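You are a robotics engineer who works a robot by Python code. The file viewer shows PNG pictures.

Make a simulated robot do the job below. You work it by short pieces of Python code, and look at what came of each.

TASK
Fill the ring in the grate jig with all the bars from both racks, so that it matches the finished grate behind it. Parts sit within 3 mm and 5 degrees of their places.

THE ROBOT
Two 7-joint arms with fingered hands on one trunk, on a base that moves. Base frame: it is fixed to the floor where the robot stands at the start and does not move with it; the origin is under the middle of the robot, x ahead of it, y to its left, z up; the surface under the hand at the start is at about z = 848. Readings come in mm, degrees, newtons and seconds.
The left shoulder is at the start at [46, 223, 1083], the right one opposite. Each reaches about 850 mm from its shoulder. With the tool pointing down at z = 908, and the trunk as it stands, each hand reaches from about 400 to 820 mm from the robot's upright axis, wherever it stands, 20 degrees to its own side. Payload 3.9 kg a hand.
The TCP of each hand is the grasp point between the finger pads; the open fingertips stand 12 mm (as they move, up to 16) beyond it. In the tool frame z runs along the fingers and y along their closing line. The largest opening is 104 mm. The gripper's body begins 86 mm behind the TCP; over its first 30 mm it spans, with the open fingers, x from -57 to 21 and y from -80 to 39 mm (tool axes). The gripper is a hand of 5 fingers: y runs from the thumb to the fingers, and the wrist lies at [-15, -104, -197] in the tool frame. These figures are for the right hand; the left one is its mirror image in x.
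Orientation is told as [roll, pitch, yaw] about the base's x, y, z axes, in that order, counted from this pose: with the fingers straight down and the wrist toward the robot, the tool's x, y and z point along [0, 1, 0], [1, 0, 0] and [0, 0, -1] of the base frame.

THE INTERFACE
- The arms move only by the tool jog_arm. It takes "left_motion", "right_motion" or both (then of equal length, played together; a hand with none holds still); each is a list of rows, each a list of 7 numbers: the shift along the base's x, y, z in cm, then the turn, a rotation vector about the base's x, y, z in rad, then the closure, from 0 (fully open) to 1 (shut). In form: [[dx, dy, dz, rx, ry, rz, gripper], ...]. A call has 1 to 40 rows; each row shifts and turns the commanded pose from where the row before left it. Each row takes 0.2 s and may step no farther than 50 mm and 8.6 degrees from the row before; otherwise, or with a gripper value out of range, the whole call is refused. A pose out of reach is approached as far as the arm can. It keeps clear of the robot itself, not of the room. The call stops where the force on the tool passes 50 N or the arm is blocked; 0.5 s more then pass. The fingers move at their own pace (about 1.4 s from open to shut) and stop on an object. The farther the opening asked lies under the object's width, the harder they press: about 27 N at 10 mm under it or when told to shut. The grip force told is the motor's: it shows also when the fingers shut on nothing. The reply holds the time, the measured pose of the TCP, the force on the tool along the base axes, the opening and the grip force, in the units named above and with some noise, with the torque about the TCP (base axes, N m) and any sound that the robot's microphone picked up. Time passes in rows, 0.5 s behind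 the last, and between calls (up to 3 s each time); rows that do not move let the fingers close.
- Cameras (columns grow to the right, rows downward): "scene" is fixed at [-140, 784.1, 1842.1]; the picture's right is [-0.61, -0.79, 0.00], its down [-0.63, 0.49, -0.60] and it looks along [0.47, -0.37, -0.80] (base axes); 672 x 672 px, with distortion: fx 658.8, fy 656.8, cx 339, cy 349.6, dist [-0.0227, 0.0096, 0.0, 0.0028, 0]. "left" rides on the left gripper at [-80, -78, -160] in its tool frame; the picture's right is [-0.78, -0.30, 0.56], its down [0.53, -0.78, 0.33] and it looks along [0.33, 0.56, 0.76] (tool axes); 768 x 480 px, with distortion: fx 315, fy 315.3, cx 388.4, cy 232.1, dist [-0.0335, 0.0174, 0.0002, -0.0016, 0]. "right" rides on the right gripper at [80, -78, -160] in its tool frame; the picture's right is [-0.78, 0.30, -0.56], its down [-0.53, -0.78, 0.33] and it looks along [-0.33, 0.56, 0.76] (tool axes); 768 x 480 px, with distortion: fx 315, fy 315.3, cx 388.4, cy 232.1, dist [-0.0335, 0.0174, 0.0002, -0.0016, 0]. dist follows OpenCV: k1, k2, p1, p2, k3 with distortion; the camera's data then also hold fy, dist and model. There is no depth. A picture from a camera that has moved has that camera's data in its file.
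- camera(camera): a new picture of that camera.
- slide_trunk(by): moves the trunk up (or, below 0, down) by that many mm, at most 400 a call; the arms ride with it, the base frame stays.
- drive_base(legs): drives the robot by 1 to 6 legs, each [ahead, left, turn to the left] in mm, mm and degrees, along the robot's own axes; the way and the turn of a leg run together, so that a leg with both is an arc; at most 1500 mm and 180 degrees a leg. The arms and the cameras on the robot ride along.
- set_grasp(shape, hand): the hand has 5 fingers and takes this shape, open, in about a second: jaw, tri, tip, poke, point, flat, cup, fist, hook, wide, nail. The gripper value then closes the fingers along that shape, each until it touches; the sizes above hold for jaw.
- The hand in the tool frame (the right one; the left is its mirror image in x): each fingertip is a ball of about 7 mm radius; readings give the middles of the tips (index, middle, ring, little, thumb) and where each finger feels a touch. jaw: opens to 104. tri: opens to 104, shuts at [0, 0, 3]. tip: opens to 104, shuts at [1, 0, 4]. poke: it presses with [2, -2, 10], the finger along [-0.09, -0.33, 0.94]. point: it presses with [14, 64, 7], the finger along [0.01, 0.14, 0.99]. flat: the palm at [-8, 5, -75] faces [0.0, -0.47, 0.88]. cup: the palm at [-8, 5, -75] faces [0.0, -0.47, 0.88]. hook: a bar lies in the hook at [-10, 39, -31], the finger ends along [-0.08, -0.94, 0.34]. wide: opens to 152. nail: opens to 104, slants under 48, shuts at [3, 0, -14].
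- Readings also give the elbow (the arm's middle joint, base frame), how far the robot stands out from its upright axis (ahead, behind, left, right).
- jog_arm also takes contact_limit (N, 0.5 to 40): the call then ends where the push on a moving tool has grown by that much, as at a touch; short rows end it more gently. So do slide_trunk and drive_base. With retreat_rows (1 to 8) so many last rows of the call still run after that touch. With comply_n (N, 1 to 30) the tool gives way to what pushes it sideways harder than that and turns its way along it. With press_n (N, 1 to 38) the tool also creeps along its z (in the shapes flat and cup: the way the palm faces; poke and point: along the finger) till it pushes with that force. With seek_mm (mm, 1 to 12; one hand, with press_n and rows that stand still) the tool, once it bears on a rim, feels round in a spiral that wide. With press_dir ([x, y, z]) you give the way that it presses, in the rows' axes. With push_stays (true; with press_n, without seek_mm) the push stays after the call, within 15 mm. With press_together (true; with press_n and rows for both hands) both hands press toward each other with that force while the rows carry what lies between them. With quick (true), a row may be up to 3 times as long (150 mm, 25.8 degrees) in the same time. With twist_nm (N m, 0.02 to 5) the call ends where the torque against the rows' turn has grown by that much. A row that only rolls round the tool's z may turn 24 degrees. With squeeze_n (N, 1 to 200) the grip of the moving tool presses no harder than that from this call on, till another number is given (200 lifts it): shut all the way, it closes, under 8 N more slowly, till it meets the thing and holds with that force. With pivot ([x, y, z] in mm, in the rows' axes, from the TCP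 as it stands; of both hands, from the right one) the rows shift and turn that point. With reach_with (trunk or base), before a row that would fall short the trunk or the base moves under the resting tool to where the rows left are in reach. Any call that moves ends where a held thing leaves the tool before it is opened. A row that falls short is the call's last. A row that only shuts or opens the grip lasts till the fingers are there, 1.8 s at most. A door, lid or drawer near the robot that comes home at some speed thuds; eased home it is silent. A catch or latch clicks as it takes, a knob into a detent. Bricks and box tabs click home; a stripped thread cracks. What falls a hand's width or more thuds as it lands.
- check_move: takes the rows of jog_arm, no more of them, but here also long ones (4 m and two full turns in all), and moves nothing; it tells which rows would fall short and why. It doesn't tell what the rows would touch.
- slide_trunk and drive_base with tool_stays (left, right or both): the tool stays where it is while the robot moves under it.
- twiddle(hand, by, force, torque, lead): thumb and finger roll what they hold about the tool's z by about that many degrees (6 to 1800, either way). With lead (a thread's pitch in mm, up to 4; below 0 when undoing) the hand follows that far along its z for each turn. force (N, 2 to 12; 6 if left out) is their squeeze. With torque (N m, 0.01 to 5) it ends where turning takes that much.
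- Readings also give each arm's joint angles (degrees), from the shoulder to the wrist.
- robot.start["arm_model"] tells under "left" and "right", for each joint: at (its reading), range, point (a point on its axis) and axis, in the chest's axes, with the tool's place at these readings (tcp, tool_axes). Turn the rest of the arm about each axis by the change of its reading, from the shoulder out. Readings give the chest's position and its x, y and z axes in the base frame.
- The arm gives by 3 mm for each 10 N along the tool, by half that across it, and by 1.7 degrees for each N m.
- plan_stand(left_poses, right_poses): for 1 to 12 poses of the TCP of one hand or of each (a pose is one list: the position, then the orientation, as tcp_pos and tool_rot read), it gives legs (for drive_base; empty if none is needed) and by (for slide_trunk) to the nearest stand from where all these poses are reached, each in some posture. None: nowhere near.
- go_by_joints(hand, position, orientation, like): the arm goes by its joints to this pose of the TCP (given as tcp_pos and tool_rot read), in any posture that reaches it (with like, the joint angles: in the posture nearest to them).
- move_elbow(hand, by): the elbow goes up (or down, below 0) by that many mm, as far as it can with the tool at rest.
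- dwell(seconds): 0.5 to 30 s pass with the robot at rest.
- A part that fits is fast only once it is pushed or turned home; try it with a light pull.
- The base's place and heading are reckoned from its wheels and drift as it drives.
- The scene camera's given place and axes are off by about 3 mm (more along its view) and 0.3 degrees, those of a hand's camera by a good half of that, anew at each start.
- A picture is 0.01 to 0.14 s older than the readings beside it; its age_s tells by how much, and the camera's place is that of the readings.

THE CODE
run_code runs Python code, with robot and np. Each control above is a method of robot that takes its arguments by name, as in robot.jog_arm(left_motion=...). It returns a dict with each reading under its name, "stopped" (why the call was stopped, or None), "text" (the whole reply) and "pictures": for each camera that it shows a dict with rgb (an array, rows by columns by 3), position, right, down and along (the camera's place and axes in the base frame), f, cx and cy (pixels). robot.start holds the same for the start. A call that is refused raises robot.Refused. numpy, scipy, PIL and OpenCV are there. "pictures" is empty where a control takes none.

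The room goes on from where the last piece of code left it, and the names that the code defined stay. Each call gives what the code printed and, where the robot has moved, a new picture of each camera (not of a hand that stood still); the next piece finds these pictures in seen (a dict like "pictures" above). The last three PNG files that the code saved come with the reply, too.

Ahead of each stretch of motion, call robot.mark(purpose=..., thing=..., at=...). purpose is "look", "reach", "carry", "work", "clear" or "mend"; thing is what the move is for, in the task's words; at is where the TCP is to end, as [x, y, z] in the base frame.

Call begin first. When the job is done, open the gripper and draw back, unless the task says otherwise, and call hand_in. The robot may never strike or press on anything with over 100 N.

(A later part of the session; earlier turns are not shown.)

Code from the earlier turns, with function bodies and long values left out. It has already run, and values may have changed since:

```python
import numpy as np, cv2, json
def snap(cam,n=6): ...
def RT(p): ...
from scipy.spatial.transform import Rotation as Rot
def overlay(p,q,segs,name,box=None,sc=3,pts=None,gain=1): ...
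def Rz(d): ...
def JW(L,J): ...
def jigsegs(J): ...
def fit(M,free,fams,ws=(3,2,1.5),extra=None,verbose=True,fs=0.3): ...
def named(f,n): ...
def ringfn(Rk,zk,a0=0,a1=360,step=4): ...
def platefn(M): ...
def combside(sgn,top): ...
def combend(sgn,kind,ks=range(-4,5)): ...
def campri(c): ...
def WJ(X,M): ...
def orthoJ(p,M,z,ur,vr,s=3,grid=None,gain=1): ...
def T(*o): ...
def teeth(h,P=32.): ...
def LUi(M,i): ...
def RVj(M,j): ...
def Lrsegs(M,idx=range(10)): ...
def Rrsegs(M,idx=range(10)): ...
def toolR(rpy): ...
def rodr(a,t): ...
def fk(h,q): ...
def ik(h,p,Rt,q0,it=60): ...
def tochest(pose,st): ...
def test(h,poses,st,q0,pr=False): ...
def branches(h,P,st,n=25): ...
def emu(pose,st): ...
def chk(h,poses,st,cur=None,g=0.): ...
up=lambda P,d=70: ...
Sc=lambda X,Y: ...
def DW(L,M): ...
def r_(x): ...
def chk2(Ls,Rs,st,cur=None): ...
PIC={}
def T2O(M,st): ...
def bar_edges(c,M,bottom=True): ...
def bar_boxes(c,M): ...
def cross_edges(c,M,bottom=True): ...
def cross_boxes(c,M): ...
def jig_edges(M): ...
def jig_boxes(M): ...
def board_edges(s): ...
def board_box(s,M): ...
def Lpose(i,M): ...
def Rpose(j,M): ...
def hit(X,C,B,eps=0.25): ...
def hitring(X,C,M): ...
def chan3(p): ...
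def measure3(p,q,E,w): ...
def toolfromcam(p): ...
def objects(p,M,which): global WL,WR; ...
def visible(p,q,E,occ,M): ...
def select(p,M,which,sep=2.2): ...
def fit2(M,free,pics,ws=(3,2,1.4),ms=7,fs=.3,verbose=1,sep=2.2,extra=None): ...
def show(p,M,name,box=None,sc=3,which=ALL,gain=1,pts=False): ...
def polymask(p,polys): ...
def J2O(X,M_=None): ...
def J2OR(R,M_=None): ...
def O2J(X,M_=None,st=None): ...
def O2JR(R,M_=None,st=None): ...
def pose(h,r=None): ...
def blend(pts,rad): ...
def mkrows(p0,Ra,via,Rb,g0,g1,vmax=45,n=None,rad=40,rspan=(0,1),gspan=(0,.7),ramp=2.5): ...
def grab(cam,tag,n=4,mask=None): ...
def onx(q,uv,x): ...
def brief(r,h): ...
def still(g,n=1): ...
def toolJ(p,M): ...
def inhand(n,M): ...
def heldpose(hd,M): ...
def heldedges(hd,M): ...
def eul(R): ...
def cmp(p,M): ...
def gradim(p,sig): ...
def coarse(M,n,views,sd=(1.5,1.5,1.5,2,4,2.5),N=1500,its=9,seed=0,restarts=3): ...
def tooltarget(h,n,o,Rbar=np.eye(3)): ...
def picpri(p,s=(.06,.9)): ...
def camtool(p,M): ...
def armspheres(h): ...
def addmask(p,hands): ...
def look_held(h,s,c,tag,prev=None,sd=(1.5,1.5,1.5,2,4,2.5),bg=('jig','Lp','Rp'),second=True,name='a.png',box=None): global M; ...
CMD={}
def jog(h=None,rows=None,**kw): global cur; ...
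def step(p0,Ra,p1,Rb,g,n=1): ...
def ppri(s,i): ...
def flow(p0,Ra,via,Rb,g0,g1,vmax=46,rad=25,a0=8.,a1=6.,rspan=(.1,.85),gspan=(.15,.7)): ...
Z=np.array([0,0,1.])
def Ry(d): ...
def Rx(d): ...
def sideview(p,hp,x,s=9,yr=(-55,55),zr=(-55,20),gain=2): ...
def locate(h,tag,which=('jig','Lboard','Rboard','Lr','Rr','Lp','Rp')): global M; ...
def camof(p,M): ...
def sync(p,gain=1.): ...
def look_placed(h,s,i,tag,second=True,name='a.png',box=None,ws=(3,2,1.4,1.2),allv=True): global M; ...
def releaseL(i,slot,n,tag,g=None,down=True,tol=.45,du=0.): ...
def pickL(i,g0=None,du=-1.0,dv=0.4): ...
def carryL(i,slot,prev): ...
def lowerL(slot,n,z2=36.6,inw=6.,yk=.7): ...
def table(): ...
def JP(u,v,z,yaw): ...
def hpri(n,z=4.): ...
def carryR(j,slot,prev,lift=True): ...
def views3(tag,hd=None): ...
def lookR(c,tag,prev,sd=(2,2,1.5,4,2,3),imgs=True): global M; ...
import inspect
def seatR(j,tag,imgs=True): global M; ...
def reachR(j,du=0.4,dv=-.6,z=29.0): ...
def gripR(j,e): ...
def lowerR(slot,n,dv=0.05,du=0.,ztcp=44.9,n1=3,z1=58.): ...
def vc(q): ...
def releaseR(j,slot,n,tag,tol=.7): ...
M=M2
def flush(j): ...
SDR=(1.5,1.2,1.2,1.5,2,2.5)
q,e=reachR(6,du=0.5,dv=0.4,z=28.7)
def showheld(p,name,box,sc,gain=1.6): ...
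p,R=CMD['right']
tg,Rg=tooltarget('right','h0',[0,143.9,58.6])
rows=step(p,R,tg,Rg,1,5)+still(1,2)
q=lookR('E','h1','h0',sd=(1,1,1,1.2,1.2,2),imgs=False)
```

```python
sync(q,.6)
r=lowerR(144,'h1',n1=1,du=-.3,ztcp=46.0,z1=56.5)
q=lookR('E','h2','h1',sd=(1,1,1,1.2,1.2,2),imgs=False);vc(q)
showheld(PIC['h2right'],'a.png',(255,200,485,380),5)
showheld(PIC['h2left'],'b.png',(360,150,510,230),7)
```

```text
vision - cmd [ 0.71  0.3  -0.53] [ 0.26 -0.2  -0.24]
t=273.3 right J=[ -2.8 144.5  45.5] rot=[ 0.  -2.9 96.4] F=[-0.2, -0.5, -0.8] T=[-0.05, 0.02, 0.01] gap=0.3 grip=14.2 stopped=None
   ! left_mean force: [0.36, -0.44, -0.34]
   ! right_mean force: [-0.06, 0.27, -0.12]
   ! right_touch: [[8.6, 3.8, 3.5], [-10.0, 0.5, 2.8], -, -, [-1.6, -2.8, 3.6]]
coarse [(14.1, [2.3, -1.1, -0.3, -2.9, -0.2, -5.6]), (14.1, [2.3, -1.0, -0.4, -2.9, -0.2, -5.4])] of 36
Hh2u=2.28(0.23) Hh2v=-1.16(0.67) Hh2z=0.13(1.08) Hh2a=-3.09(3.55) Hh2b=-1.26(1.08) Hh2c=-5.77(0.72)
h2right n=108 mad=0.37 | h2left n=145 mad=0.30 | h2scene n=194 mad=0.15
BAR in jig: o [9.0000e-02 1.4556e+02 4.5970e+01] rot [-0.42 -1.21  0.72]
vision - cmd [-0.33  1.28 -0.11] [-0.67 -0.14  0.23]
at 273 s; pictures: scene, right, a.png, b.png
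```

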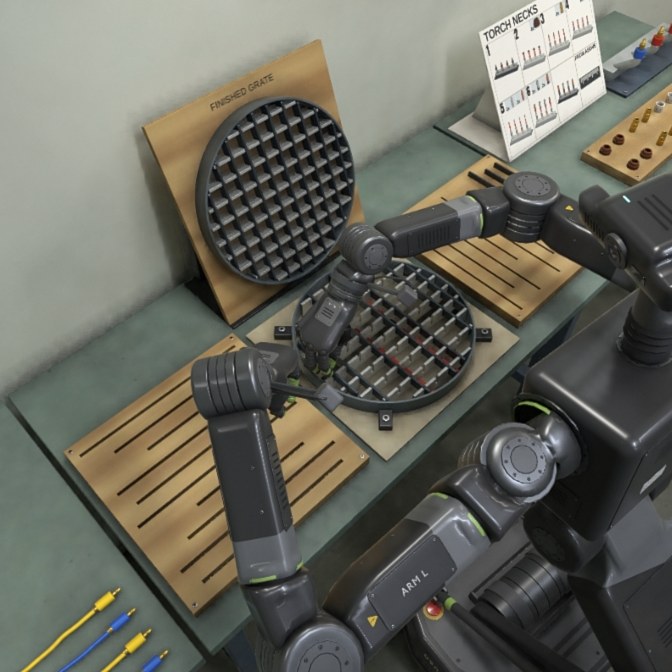

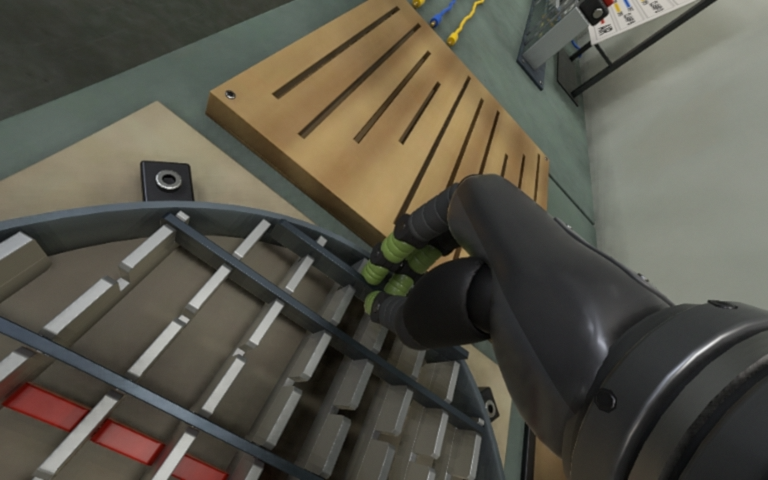

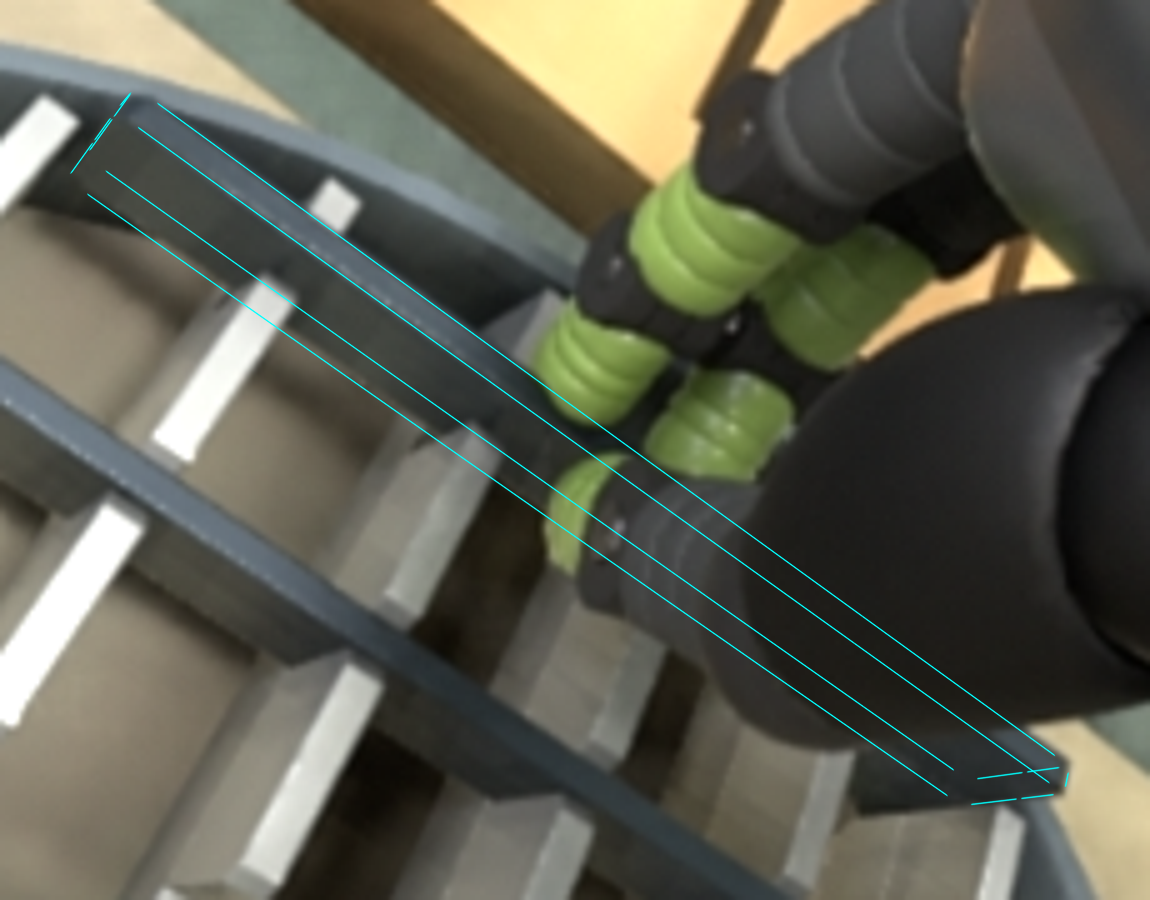

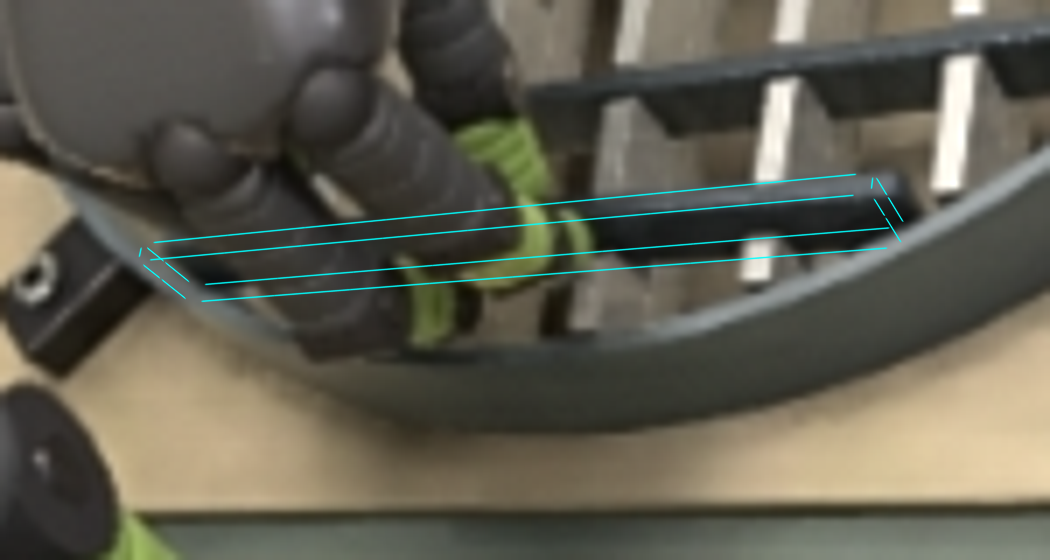

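```python
vs=[PIC['h2'+c] for c in('right','left','scene')]
for v in vs:print(v['id'],[round(M.get(f"{v['id']}_{i}",0),2) for i in range(6)],[round(M.get(f"h1{v['cam']}_{i}",0),2) for i in range(6)], v['position'], PIC['h1'+v['cam']]['position'])
for v in vs[:2]:
    Ra,ta=RT(camof(v,M));Rb,tb=RT(camof(PIC['h1'+v['cam']],M));print(v['cam'],(ta-tb).round(2),np.degrees(Rot.from_matrix(Ra@Rb.T).as_rotvec()).round(2))
show(vs[0],M,'a.png',(0,100,530,480),2,gain=1.25,which=('jig','Lp','Rp'))
show(vs[1],M,'b.png',(340,0,620,230),3.6,gain=1.25,which=('jig','Lp','Rp'))
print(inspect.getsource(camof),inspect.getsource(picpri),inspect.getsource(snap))
```

```text
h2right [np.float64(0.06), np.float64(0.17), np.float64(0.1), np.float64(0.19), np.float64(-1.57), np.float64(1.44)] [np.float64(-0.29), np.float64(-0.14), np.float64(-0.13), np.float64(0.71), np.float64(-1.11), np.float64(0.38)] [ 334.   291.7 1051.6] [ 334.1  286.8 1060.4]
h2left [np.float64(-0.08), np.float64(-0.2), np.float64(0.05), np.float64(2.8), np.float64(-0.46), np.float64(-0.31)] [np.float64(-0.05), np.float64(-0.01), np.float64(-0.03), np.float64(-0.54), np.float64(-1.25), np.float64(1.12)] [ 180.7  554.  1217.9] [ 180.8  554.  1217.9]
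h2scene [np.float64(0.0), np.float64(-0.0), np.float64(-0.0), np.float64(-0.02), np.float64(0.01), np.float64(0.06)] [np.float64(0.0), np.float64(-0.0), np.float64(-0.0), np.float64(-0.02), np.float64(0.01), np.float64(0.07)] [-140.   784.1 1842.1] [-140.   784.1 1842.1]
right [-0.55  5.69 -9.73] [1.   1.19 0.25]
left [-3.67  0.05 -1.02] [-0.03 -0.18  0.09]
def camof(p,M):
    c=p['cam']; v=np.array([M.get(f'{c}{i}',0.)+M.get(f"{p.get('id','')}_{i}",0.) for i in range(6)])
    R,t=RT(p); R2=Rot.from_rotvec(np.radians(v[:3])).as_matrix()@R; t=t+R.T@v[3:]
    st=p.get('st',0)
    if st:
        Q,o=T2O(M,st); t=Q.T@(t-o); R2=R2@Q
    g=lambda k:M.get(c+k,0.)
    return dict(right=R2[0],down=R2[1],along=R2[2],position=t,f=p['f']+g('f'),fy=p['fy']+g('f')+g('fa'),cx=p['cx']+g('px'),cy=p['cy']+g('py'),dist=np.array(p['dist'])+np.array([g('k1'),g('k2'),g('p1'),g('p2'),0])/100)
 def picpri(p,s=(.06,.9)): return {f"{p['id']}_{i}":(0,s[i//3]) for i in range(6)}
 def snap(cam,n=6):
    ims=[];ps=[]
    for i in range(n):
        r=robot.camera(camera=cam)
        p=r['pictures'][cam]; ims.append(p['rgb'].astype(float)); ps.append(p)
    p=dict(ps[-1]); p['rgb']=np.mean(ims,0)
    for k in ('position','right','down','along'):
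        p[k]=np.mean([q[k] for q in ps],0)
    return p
at 273 s; pictures: a.png, b.png
```

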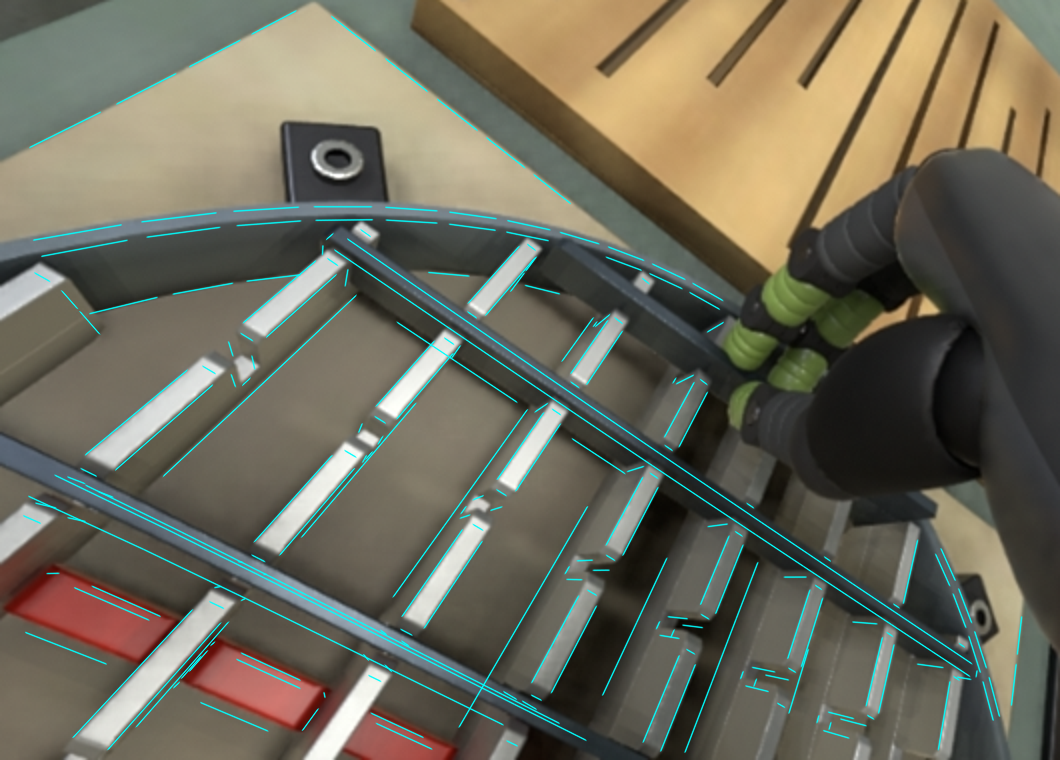

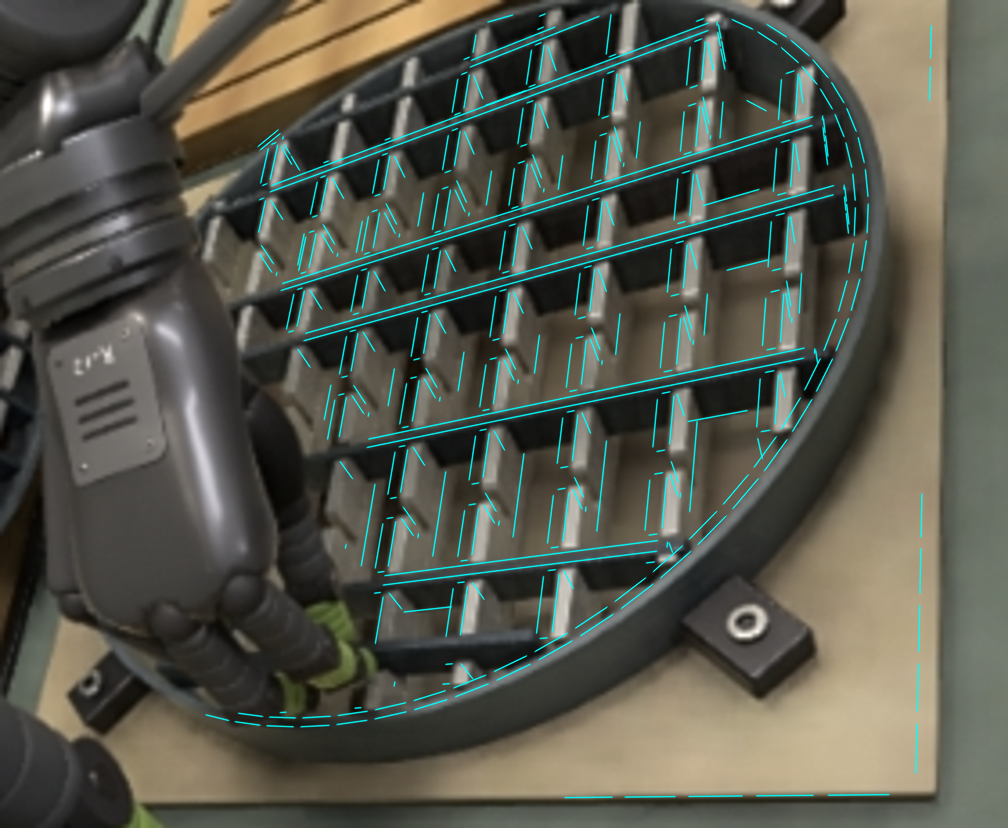

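```python
for i in range(6):M[f'h2left_{i}']=M[f'h1left_{i}'];M[f'h2right_{i}']=M[f'h1right_{i}']
fr={};[fr.update(picpri(v,(.15,1.3))) for v in vs[:2]];fr.update(picpri(vs[2],(.02,.3)))
M=fit2(M,fr,[(v,('jig','Lp','Rp')) for v in vs],ws=(3.5,2.5,1.6),sep=2.5,verbose=1)
for k in'uvzabc':M['Hh2'+k]=M['Hh1'+k]
M=coarse(M,'h2',vs,sd=(1,1,1,1.2,1.2,2),restarts=2)
pri={k:(M[k],v[1]*.4) for k,v in hpri('h2').items()}
M=fit2(M,dict(pri,**fr),[(v,('jig','Lp','Rp','held')) for v in vs],ws=(1.8,1.3),sep=2.2,ms=5)
R_,o=heldpose(vs[0]['held'][0],M);print(o.round(2),eul(R_).round(2));q=vs[0];vc(q)
showheld(PIC['h2right'],'a.png',(255,200,485,380),5)
showheld(PIC['h2left'],'b.png',(360,150,510,230),7)
show(vs[0],M,'c.png',(0,100,530,480),2,gain=1.25,which=('jig','Lp','Rp'))
```

```text
h2right n=99 mad=0.41 | h2left n=245 mad=0.16 | h2scene n=187 mad=0.15
coarse [(15.6, [0.6, -1.0, 0.2, -3.1, -0.8, -5.3]), (15.6, [0.6, -0.9, 0.3, -3.1, -0.8, -5.2])] of 38
Hh2u=-0.33(0.22) Hh2v=-1.38(0.38) Hh2z=0.86(0.52) Hh2a=-4.07(1.16) Hh2b=-0.70(0.66) Hh2c=-5.56(0.48)
h2right n=107 mad=0.29 | h2left n=278 mad=0.16 | h2scene n=195 mad=0.15
[ -2.2  145.7   46.62] [-1.1  -0.65  1.03]
vision - cmd [-0.05  1.97 -0.17] [-0.33 -0.07  0.31]
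at 273 s; pictures: a.png, b.png, c.png
```

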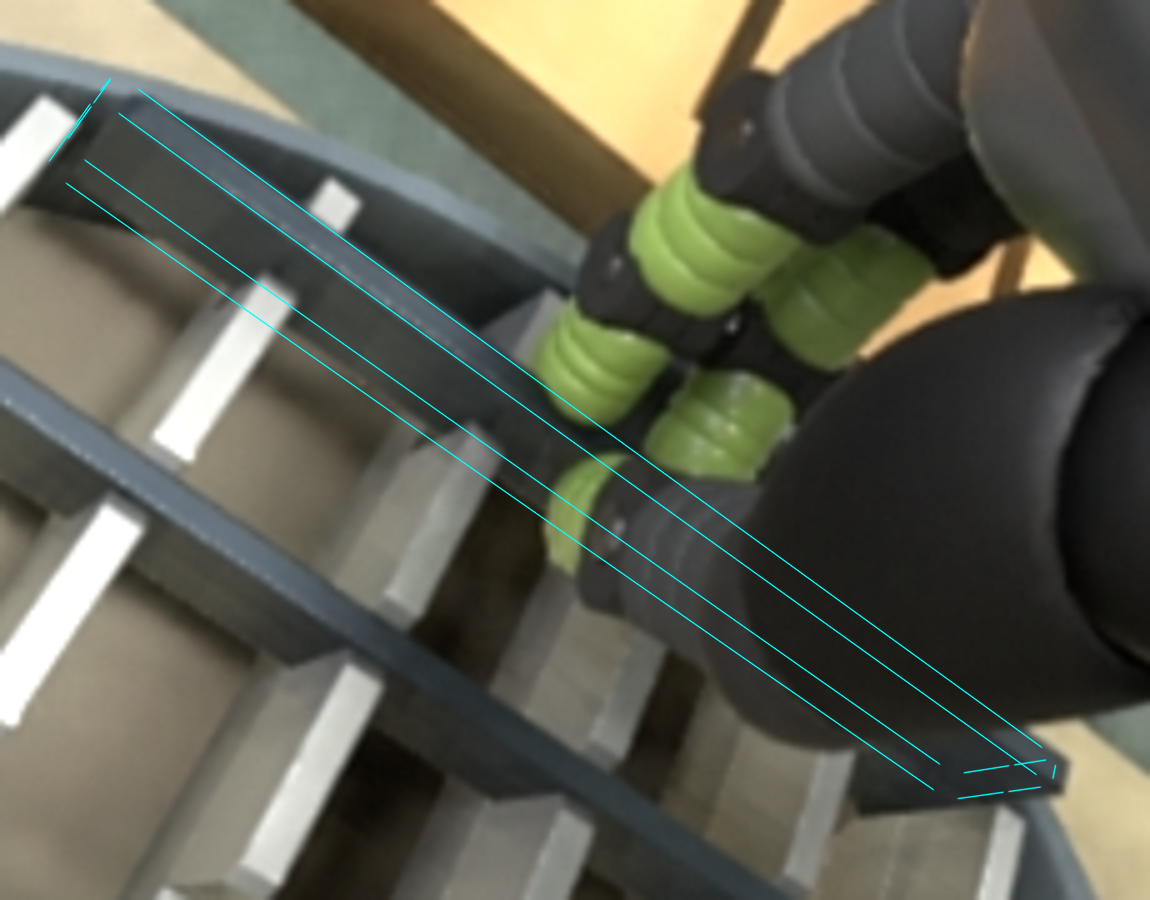

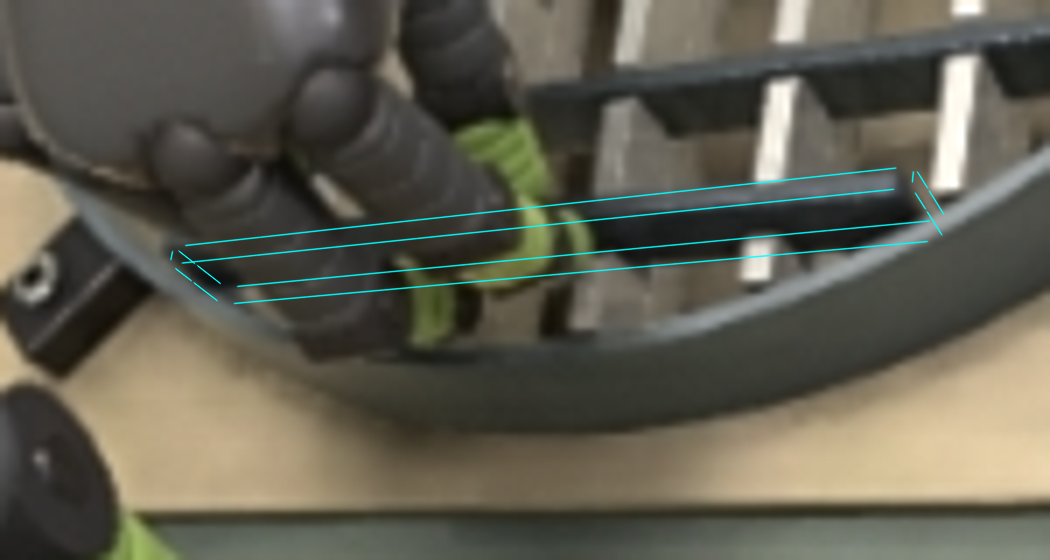

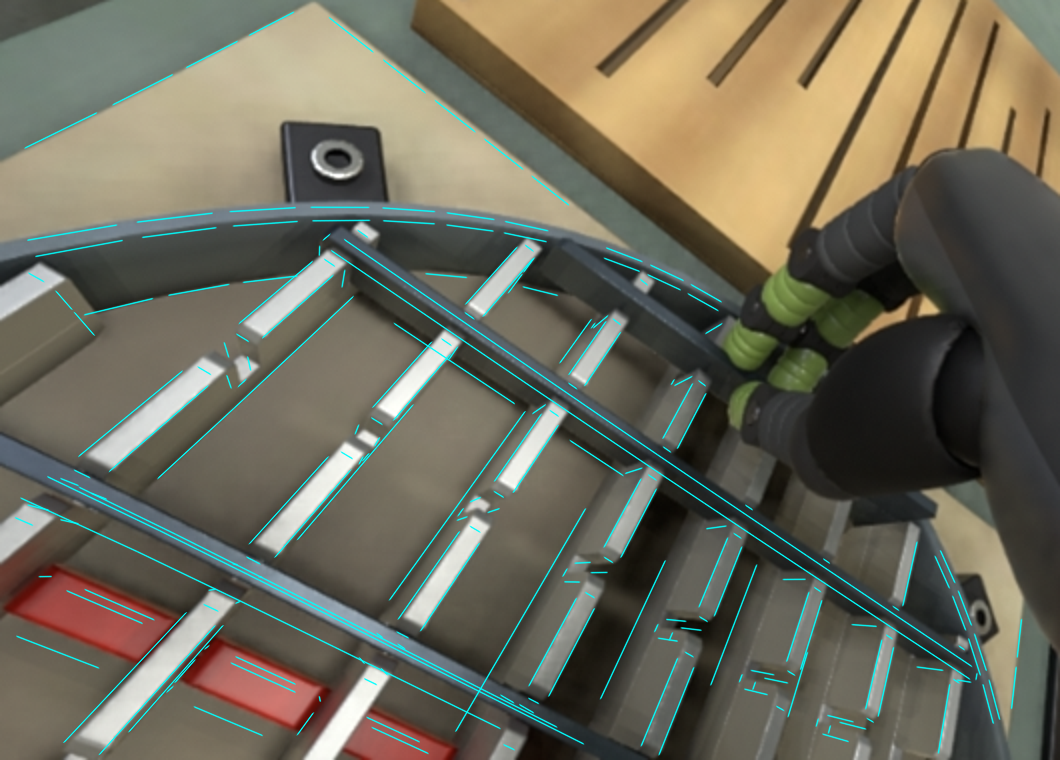

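```python
from scipy.optimize import least_squares
def initcmd(p):
    ks=[f"{p['id']}_{i}" for i in range(6)];pc,Rc=CMD[p['cam']]
    def f(x):
        R_,t=toolJ(p,dict(M,**dict(zip(ks,x))));return np.r_[t-O2J(pc),np.degrees(Rot.from_matrix(R_@O2JR(Rc).T).as_rotvec())*3]
    x=least_squares(f,np.zeros(6)).x;M.update(zip(ks,x));return x
print(initcmd(vs[0]).round(2))
M=fit2(M,picpri(vs[0],(.25,2.)),[(vs[0],('jig','Lp','Rp'))],ws=(5,3.5,2.5,1.6),sep=2.5,verbose=2)
vc(vs[0])
show(vs[0],M,'c.png',(0,100,530,480),2,gain=1.25,which=('jig','Lp','Rp'))
p_=grab('right','h3',4);addmask(p_,['left']);print(p_['position'],vs[0]['position'],np.abs(p_['rgb']-vs[0]['rgb']).mean())
```

```text
[-0.35 -0.23 -0.33 -1.03  0.91  0.35]
h2right_0=-0.29(0.05) h2right_1=-0.09(0.05) h2right_2=-0.15(0.02) h2right_3=-0.85(0.15) h2right_4=1.11(0.18) h2right_5=-0.11(0.09)
h2right n=193 mad=0.24
vision - cmd [-0.02 -0.68  0.11] [-0.18 -0.04  0.15]
[ 334.   291.7 1051.6] [ 334.   291.7 1051.6] 4.015133
at 273 s; pictures: c.png
```

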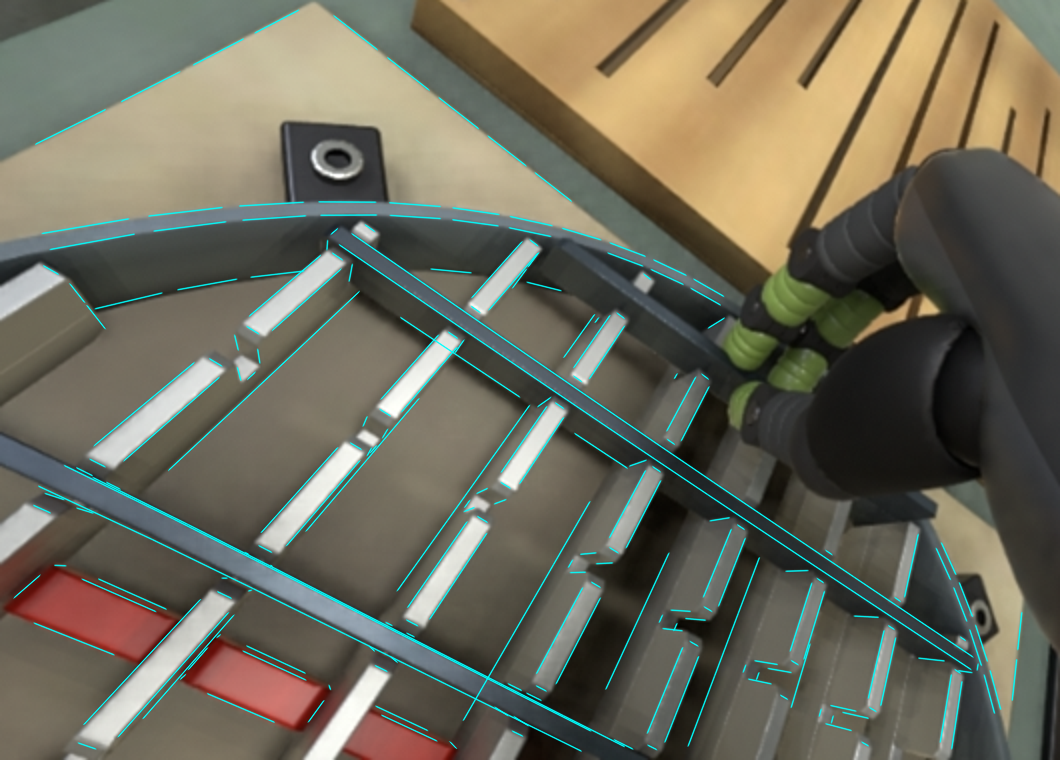

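```python
LREF=PIC['h2left']
def initlike(p,ref):
    ks=[f"{p['id']}_{i}" for i in range(6)];Rb,tb=RT(camof(ref,M))
    def f(x):
        Ra,ta=RT(camof(p,dict(M,**dict(zip(ks,x)))));return np.r_[ta-tb,np.degrees(Rot.from_matrix(Ra@Rb.T).as_rotvec())*3]
    M.update(zip(ks,least_squares(f,np.zeros(6)).x))
def views3(tag,hd=None):
    p=grab('right',tag,4);initcmd(p);addmask(p,['left']);p2=grab('left',tag,4);initlike(p2,LREF);addmask(p2,['right']);p3=grab('scene',tag,4)
    for i in range(6):M[f"{p3['id']}_{i}"]=0.
    addmask(p3,['left','right']);vs=[p,p2,p3]
    if hd:
        for v in vs:v['held']=[hd]
    fr={};fr.update(picpri(p,(.2,1.5)));fr.update(picpri(p2,(.15,1.3)));fr.update(picpri(p3,(.02,.3)))
    return vs,fr
for k in'uvzabc':M['Hh2'+k]=M['Hh1'+k]
M['Hh2u']=2.1
M=coarse(M,'h2',vs,sd=(.6,1,1,1.2,1.2,1.5),restarts=2)
pri={k:(M[k],v[1]*.3) for k,v in hpri('h2').items()}
M=fit2(M,dict(pri,**fr),[(v,('jig','Lp','Rp','held')) for v in vs],ws=(1.5,1.2),sep=2.2,ms=5)
R_,o=heldpose(vs[0]['held'][0],M);print(o.round(2),eul(R_).round(2));q=vs[0];vc(q)
showheld(PIC['h2right'],'a.png',(255,200,485,380),5)
showheld(PIC['h2left'],'b.png',(360,150,510,230),7)
```

```text
coarse [(16.0, [1.9, -0.9, -0.8, -3.4, -1.2, -6.1]), (15.5, [1.6, -1.0, -0.6, -3.2, -1.1, -6.4])] of 39
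Hh2u=2.25(0.19) Hh2v=-0.91(0.35) Hh2z=-0.63(0.45) Hh2a=-3.47(0.93) Hh2b=-1.78(0.54) Hh2c=-6.23(0.40)
h2right n=202 mad=0.23 | h2left n=272 mad=0.15 | h2scene n=195 mad=0.16
[  0.35 143.92  45.35] [-0.43 -1.66  0.14]
vision - cmd [-0.01 -0.64  0.03] [-0.32 -0.05  0.13]
at 273 s; pictures: a.png, b.png
```

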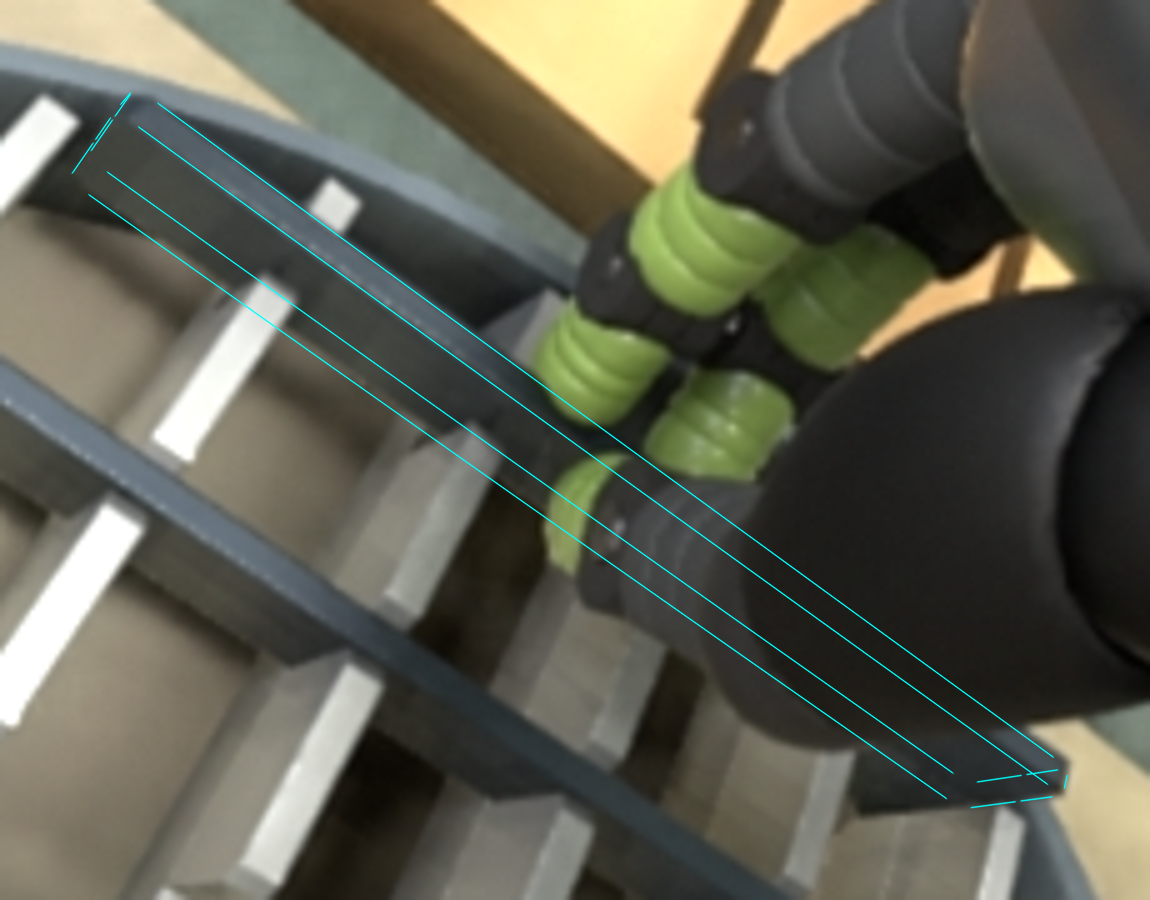

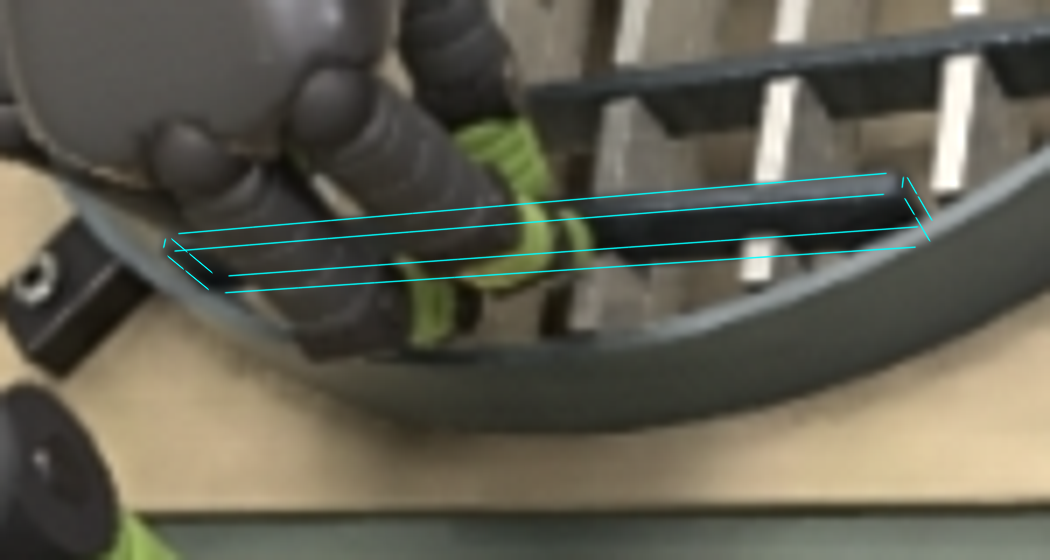

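```python
q=releaseR(6,144,'h2','s6r')
```

```text
trim [-0.31  0.   -1.33]
t=274.8 right J=[ -2.8 144.6  45.9] rot=[-0.1 -2.9 96.5] F=[-0.2, -0.6, -0.5] T=[-0.01, -0.01, -0.01] gap=10.4 grip=0.1 stopped=None
   ! left_mean force: [-0.21, 0.09, 0.05]
   ! right_mean force: [-0.15, -0.08, 0.01]
Rp6u=0.41(0.40) Rp6v=-0.10(0.27) Rp6z=0.17(0.59) Rp6a=-0.24(0.86) Rp6b=0.12(0.65) Rp6c=-0.03(0.29)
s6rright n=200 mad=0.25 | s6rleft n=269 mad=0.14 | s6rscene n=192 mad=0.14
vision - cmd [ 0.   -0.51  0.39] [-0.29 -0.07  0.2 ]
at 275 s; pictures: scene, right, a.png, b.png
```

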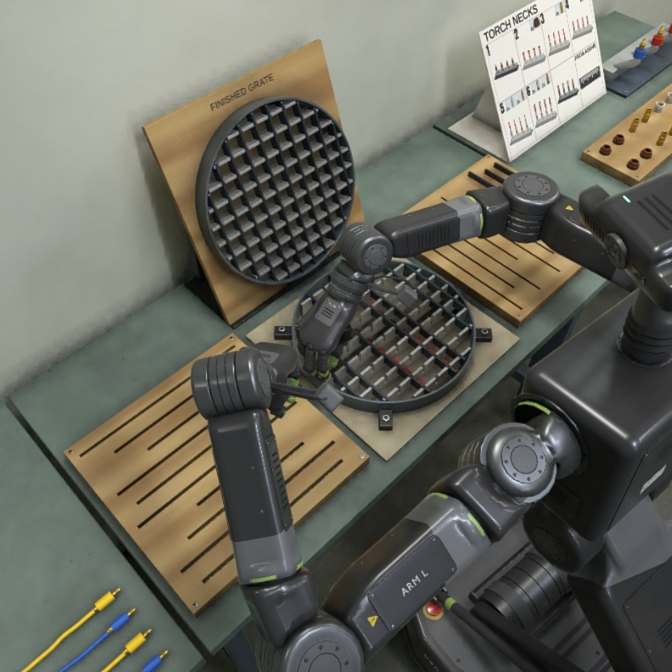

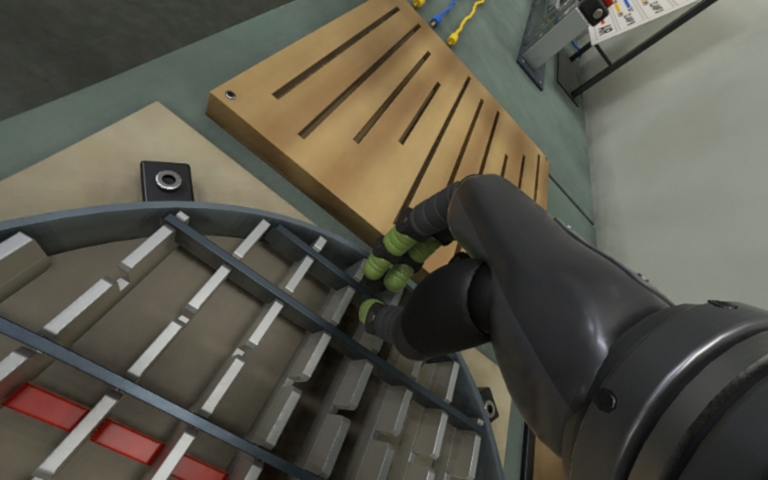

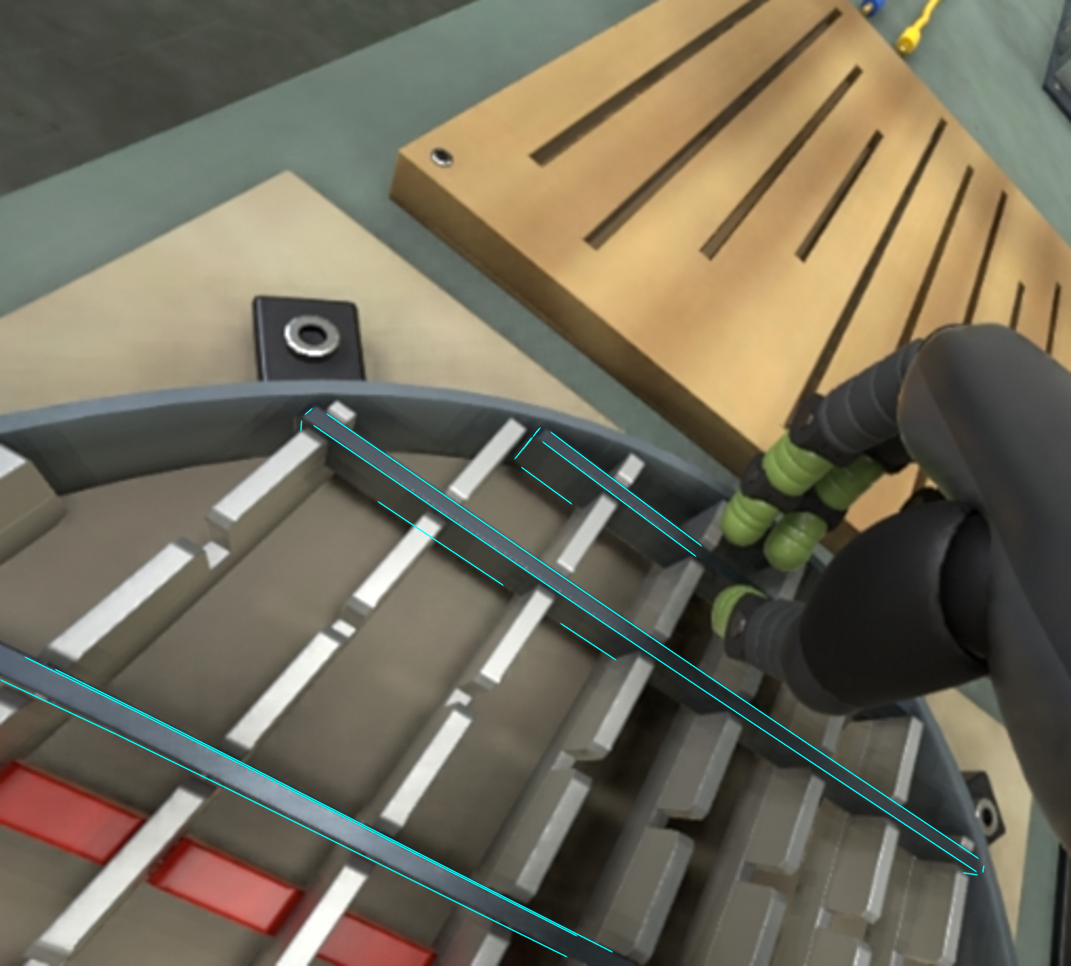

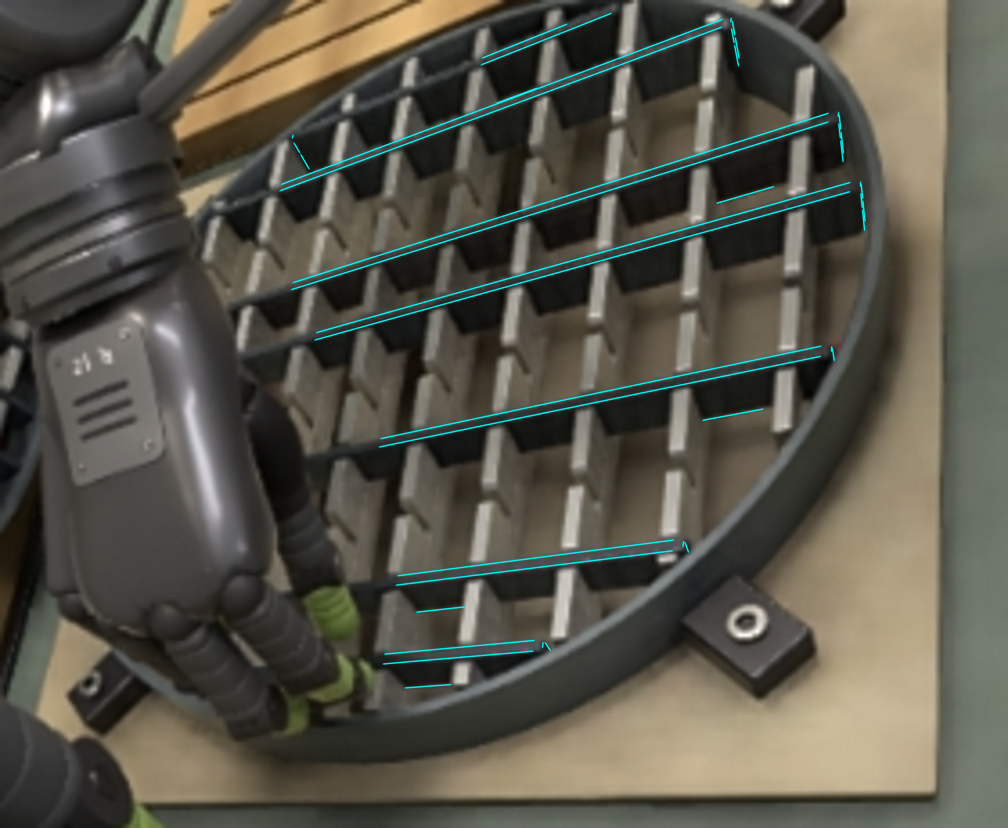

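```python
for k,v in zip('uvzabc',(.3,0.4,1.4,-3.,-.2,0.2)):M['Hrn'+k]=v
q,e=reachR(7,du=0.7,dv=0.2,z=28.5)
e[1]-=.8
show(q,M,'c.png',(20,20,530,480),2.1,gain=1.25,which=('Rr','Rboard','jig'))
print(e)
```

```text
t=280.3 right J=[  16.7 -470.4   28.6] rot=[-0.2  0.  89.9] F=[0.2, 0.4, 0.4] T=[0.04, 0.0, -0.01] gap=12.0 grip=0.0 stopped=None
KR7right vision tool [  15.77 -471.2    28.49] [-0.02 -0.16 -0.19] minus reading [-0.96 -0.76 -0.09] [-0.02  0.04 -0.12]
vision - cmd [ 0.24 -1.07 -0.01] [-0.02 -0.16 -0.19]
err [-0.19  0.86  0.01]
[-0.18822147  0.05622786  0.0070984 ]
at 280 s; pictures: scene, right, c.png
```

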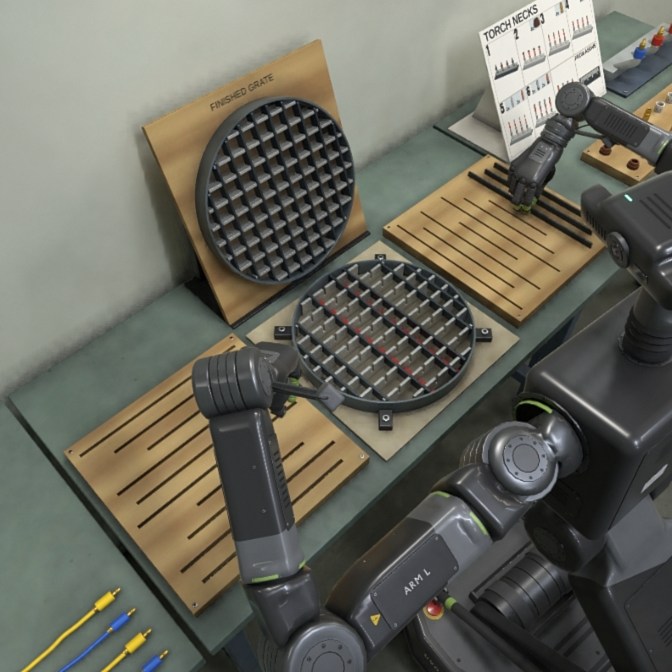

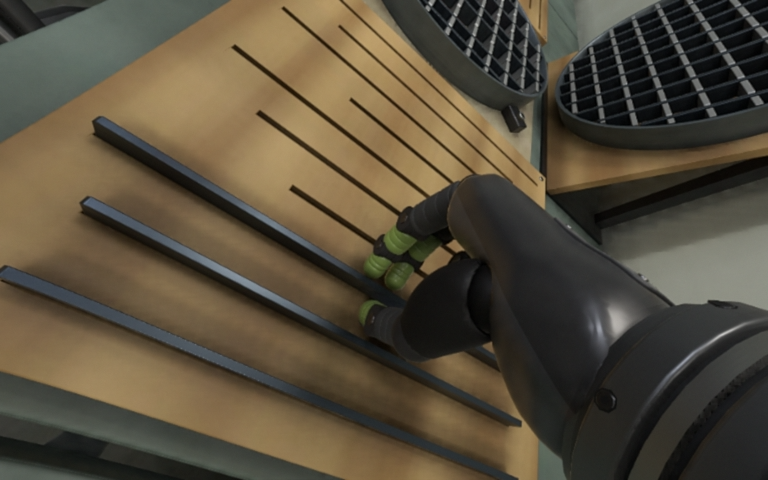

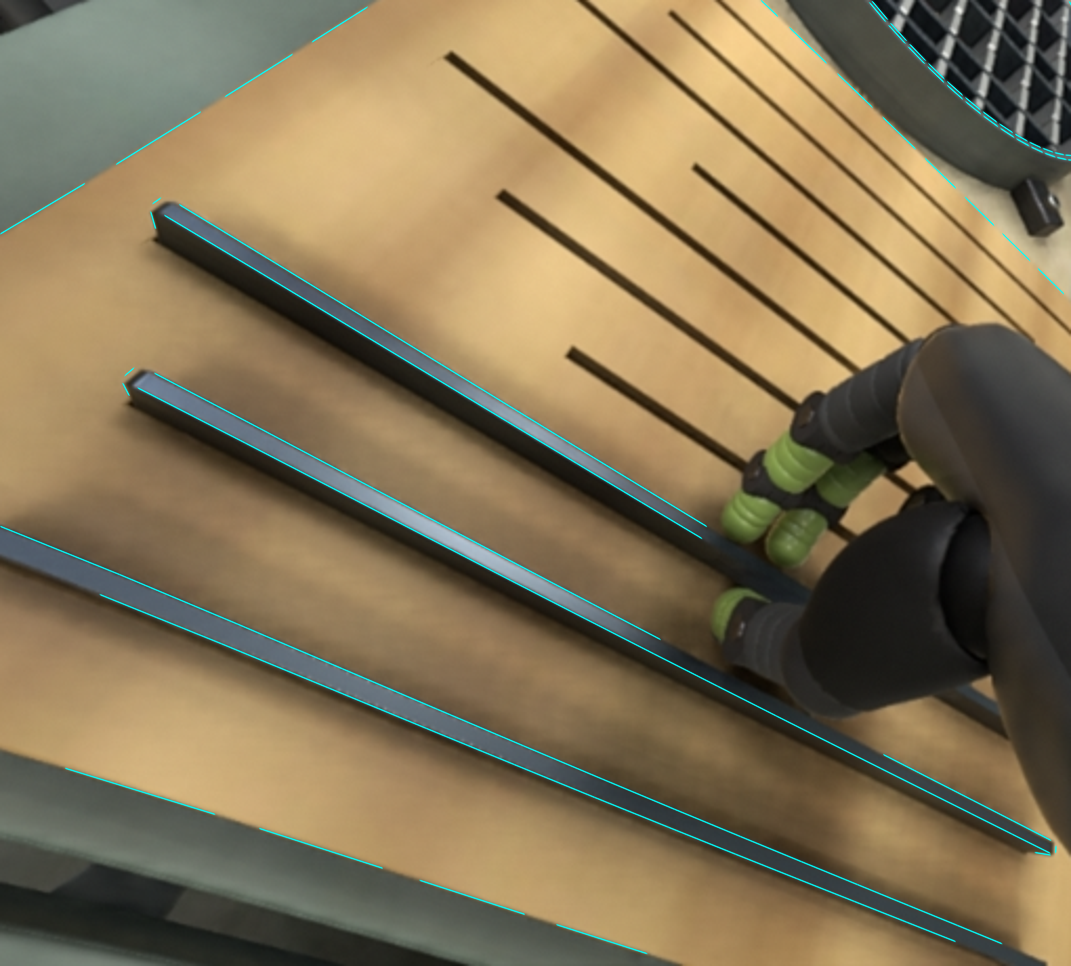

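```python
q=gripR(7,e)
carryR(7,15.4,'rn')
q=lookR('A','xa0','rn',sd=SDR);vc(q)
```

```text
t=281.8 right J=[  16.6 -470.5   28.2] rot=[-0.1  0.  89.9] F=[-0.5, 0.5, 0.3] T=[-0.01, 0.02, 0.01] gap=4.3 grip=13.9 stopped=None
   ! left_mean force: [0.06, 0.2, -0.13]
   ! right_mean force: [-0.19, 0.01, 0.01]
   ! right_touch: [[7.9, 2.8, 2.8], [-8.9, 2.7, 3.0], -, -, [0.0, -0.9, 1.2]]
[[7.3, 7.9, 4.3], [-9.2, 8.2, 3.7], [-0.6, -6.2, 1.9]]
GR7right vision tool [  15.56 -471.32   28.1 ] [-0.02 -0.14 -0.21] minus reading [-1.06 -0.79 -0.08] [-0.02 -0.04 -0.15]
vision - cmd [-0.17 -0.33 -0.4 ] [-0.   -0.02 -0.06]
t=287.3 right J=[ 1.5 16.  62.5] rot=[ 0.6 -3.2 90.1] F=[0.2, 0.1, -2.6] T=[0.0, -0.03, 0.01] gap=4.3 grip=13.6 stopped=None
   ! left_mean force: [0.04, 0.23, -0.21]
   ! right_mean force: [0.15, -0.15, -1.95]
   ! right_touch: [[7.0, 1.7, 3.0], [-8.2, 2.8, 2.8], -, -, [-1.7, -2.2, 1.8]]
[96.0, 17.1, -85.2, 93.0, 105.1, -57.2, -24.4]
coarse [(91.9, [1.1, 0.5, 1.6, -4.5, 0.6, 2.0]), (91.9, [1.1, 0.4, 1.5, -4.3, 0.6, 2.0])] of 195
Hxa0u=0.80(0.15) Hxa0v=0.31(0.13) Hxa0z=1.43(0.19) Hxa0a=-6.20(0.57) Hxa0b=0.57(0.10) Hxa0c=1.91(0.07)
xa0right n=380 mad=0.25 | xa0left n=349 mad=0.14 | xa0scene n=262 mad=0.14
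BAR in jig: o [ 0.87 16.92 63.85] rot [-3.12  1.06  1.97]
vision - cmd [ 0.35  1.62 -0.17] [0.08 0.34 0.22]
at 287 s; pictures: scene, right, a.png, b.png
```

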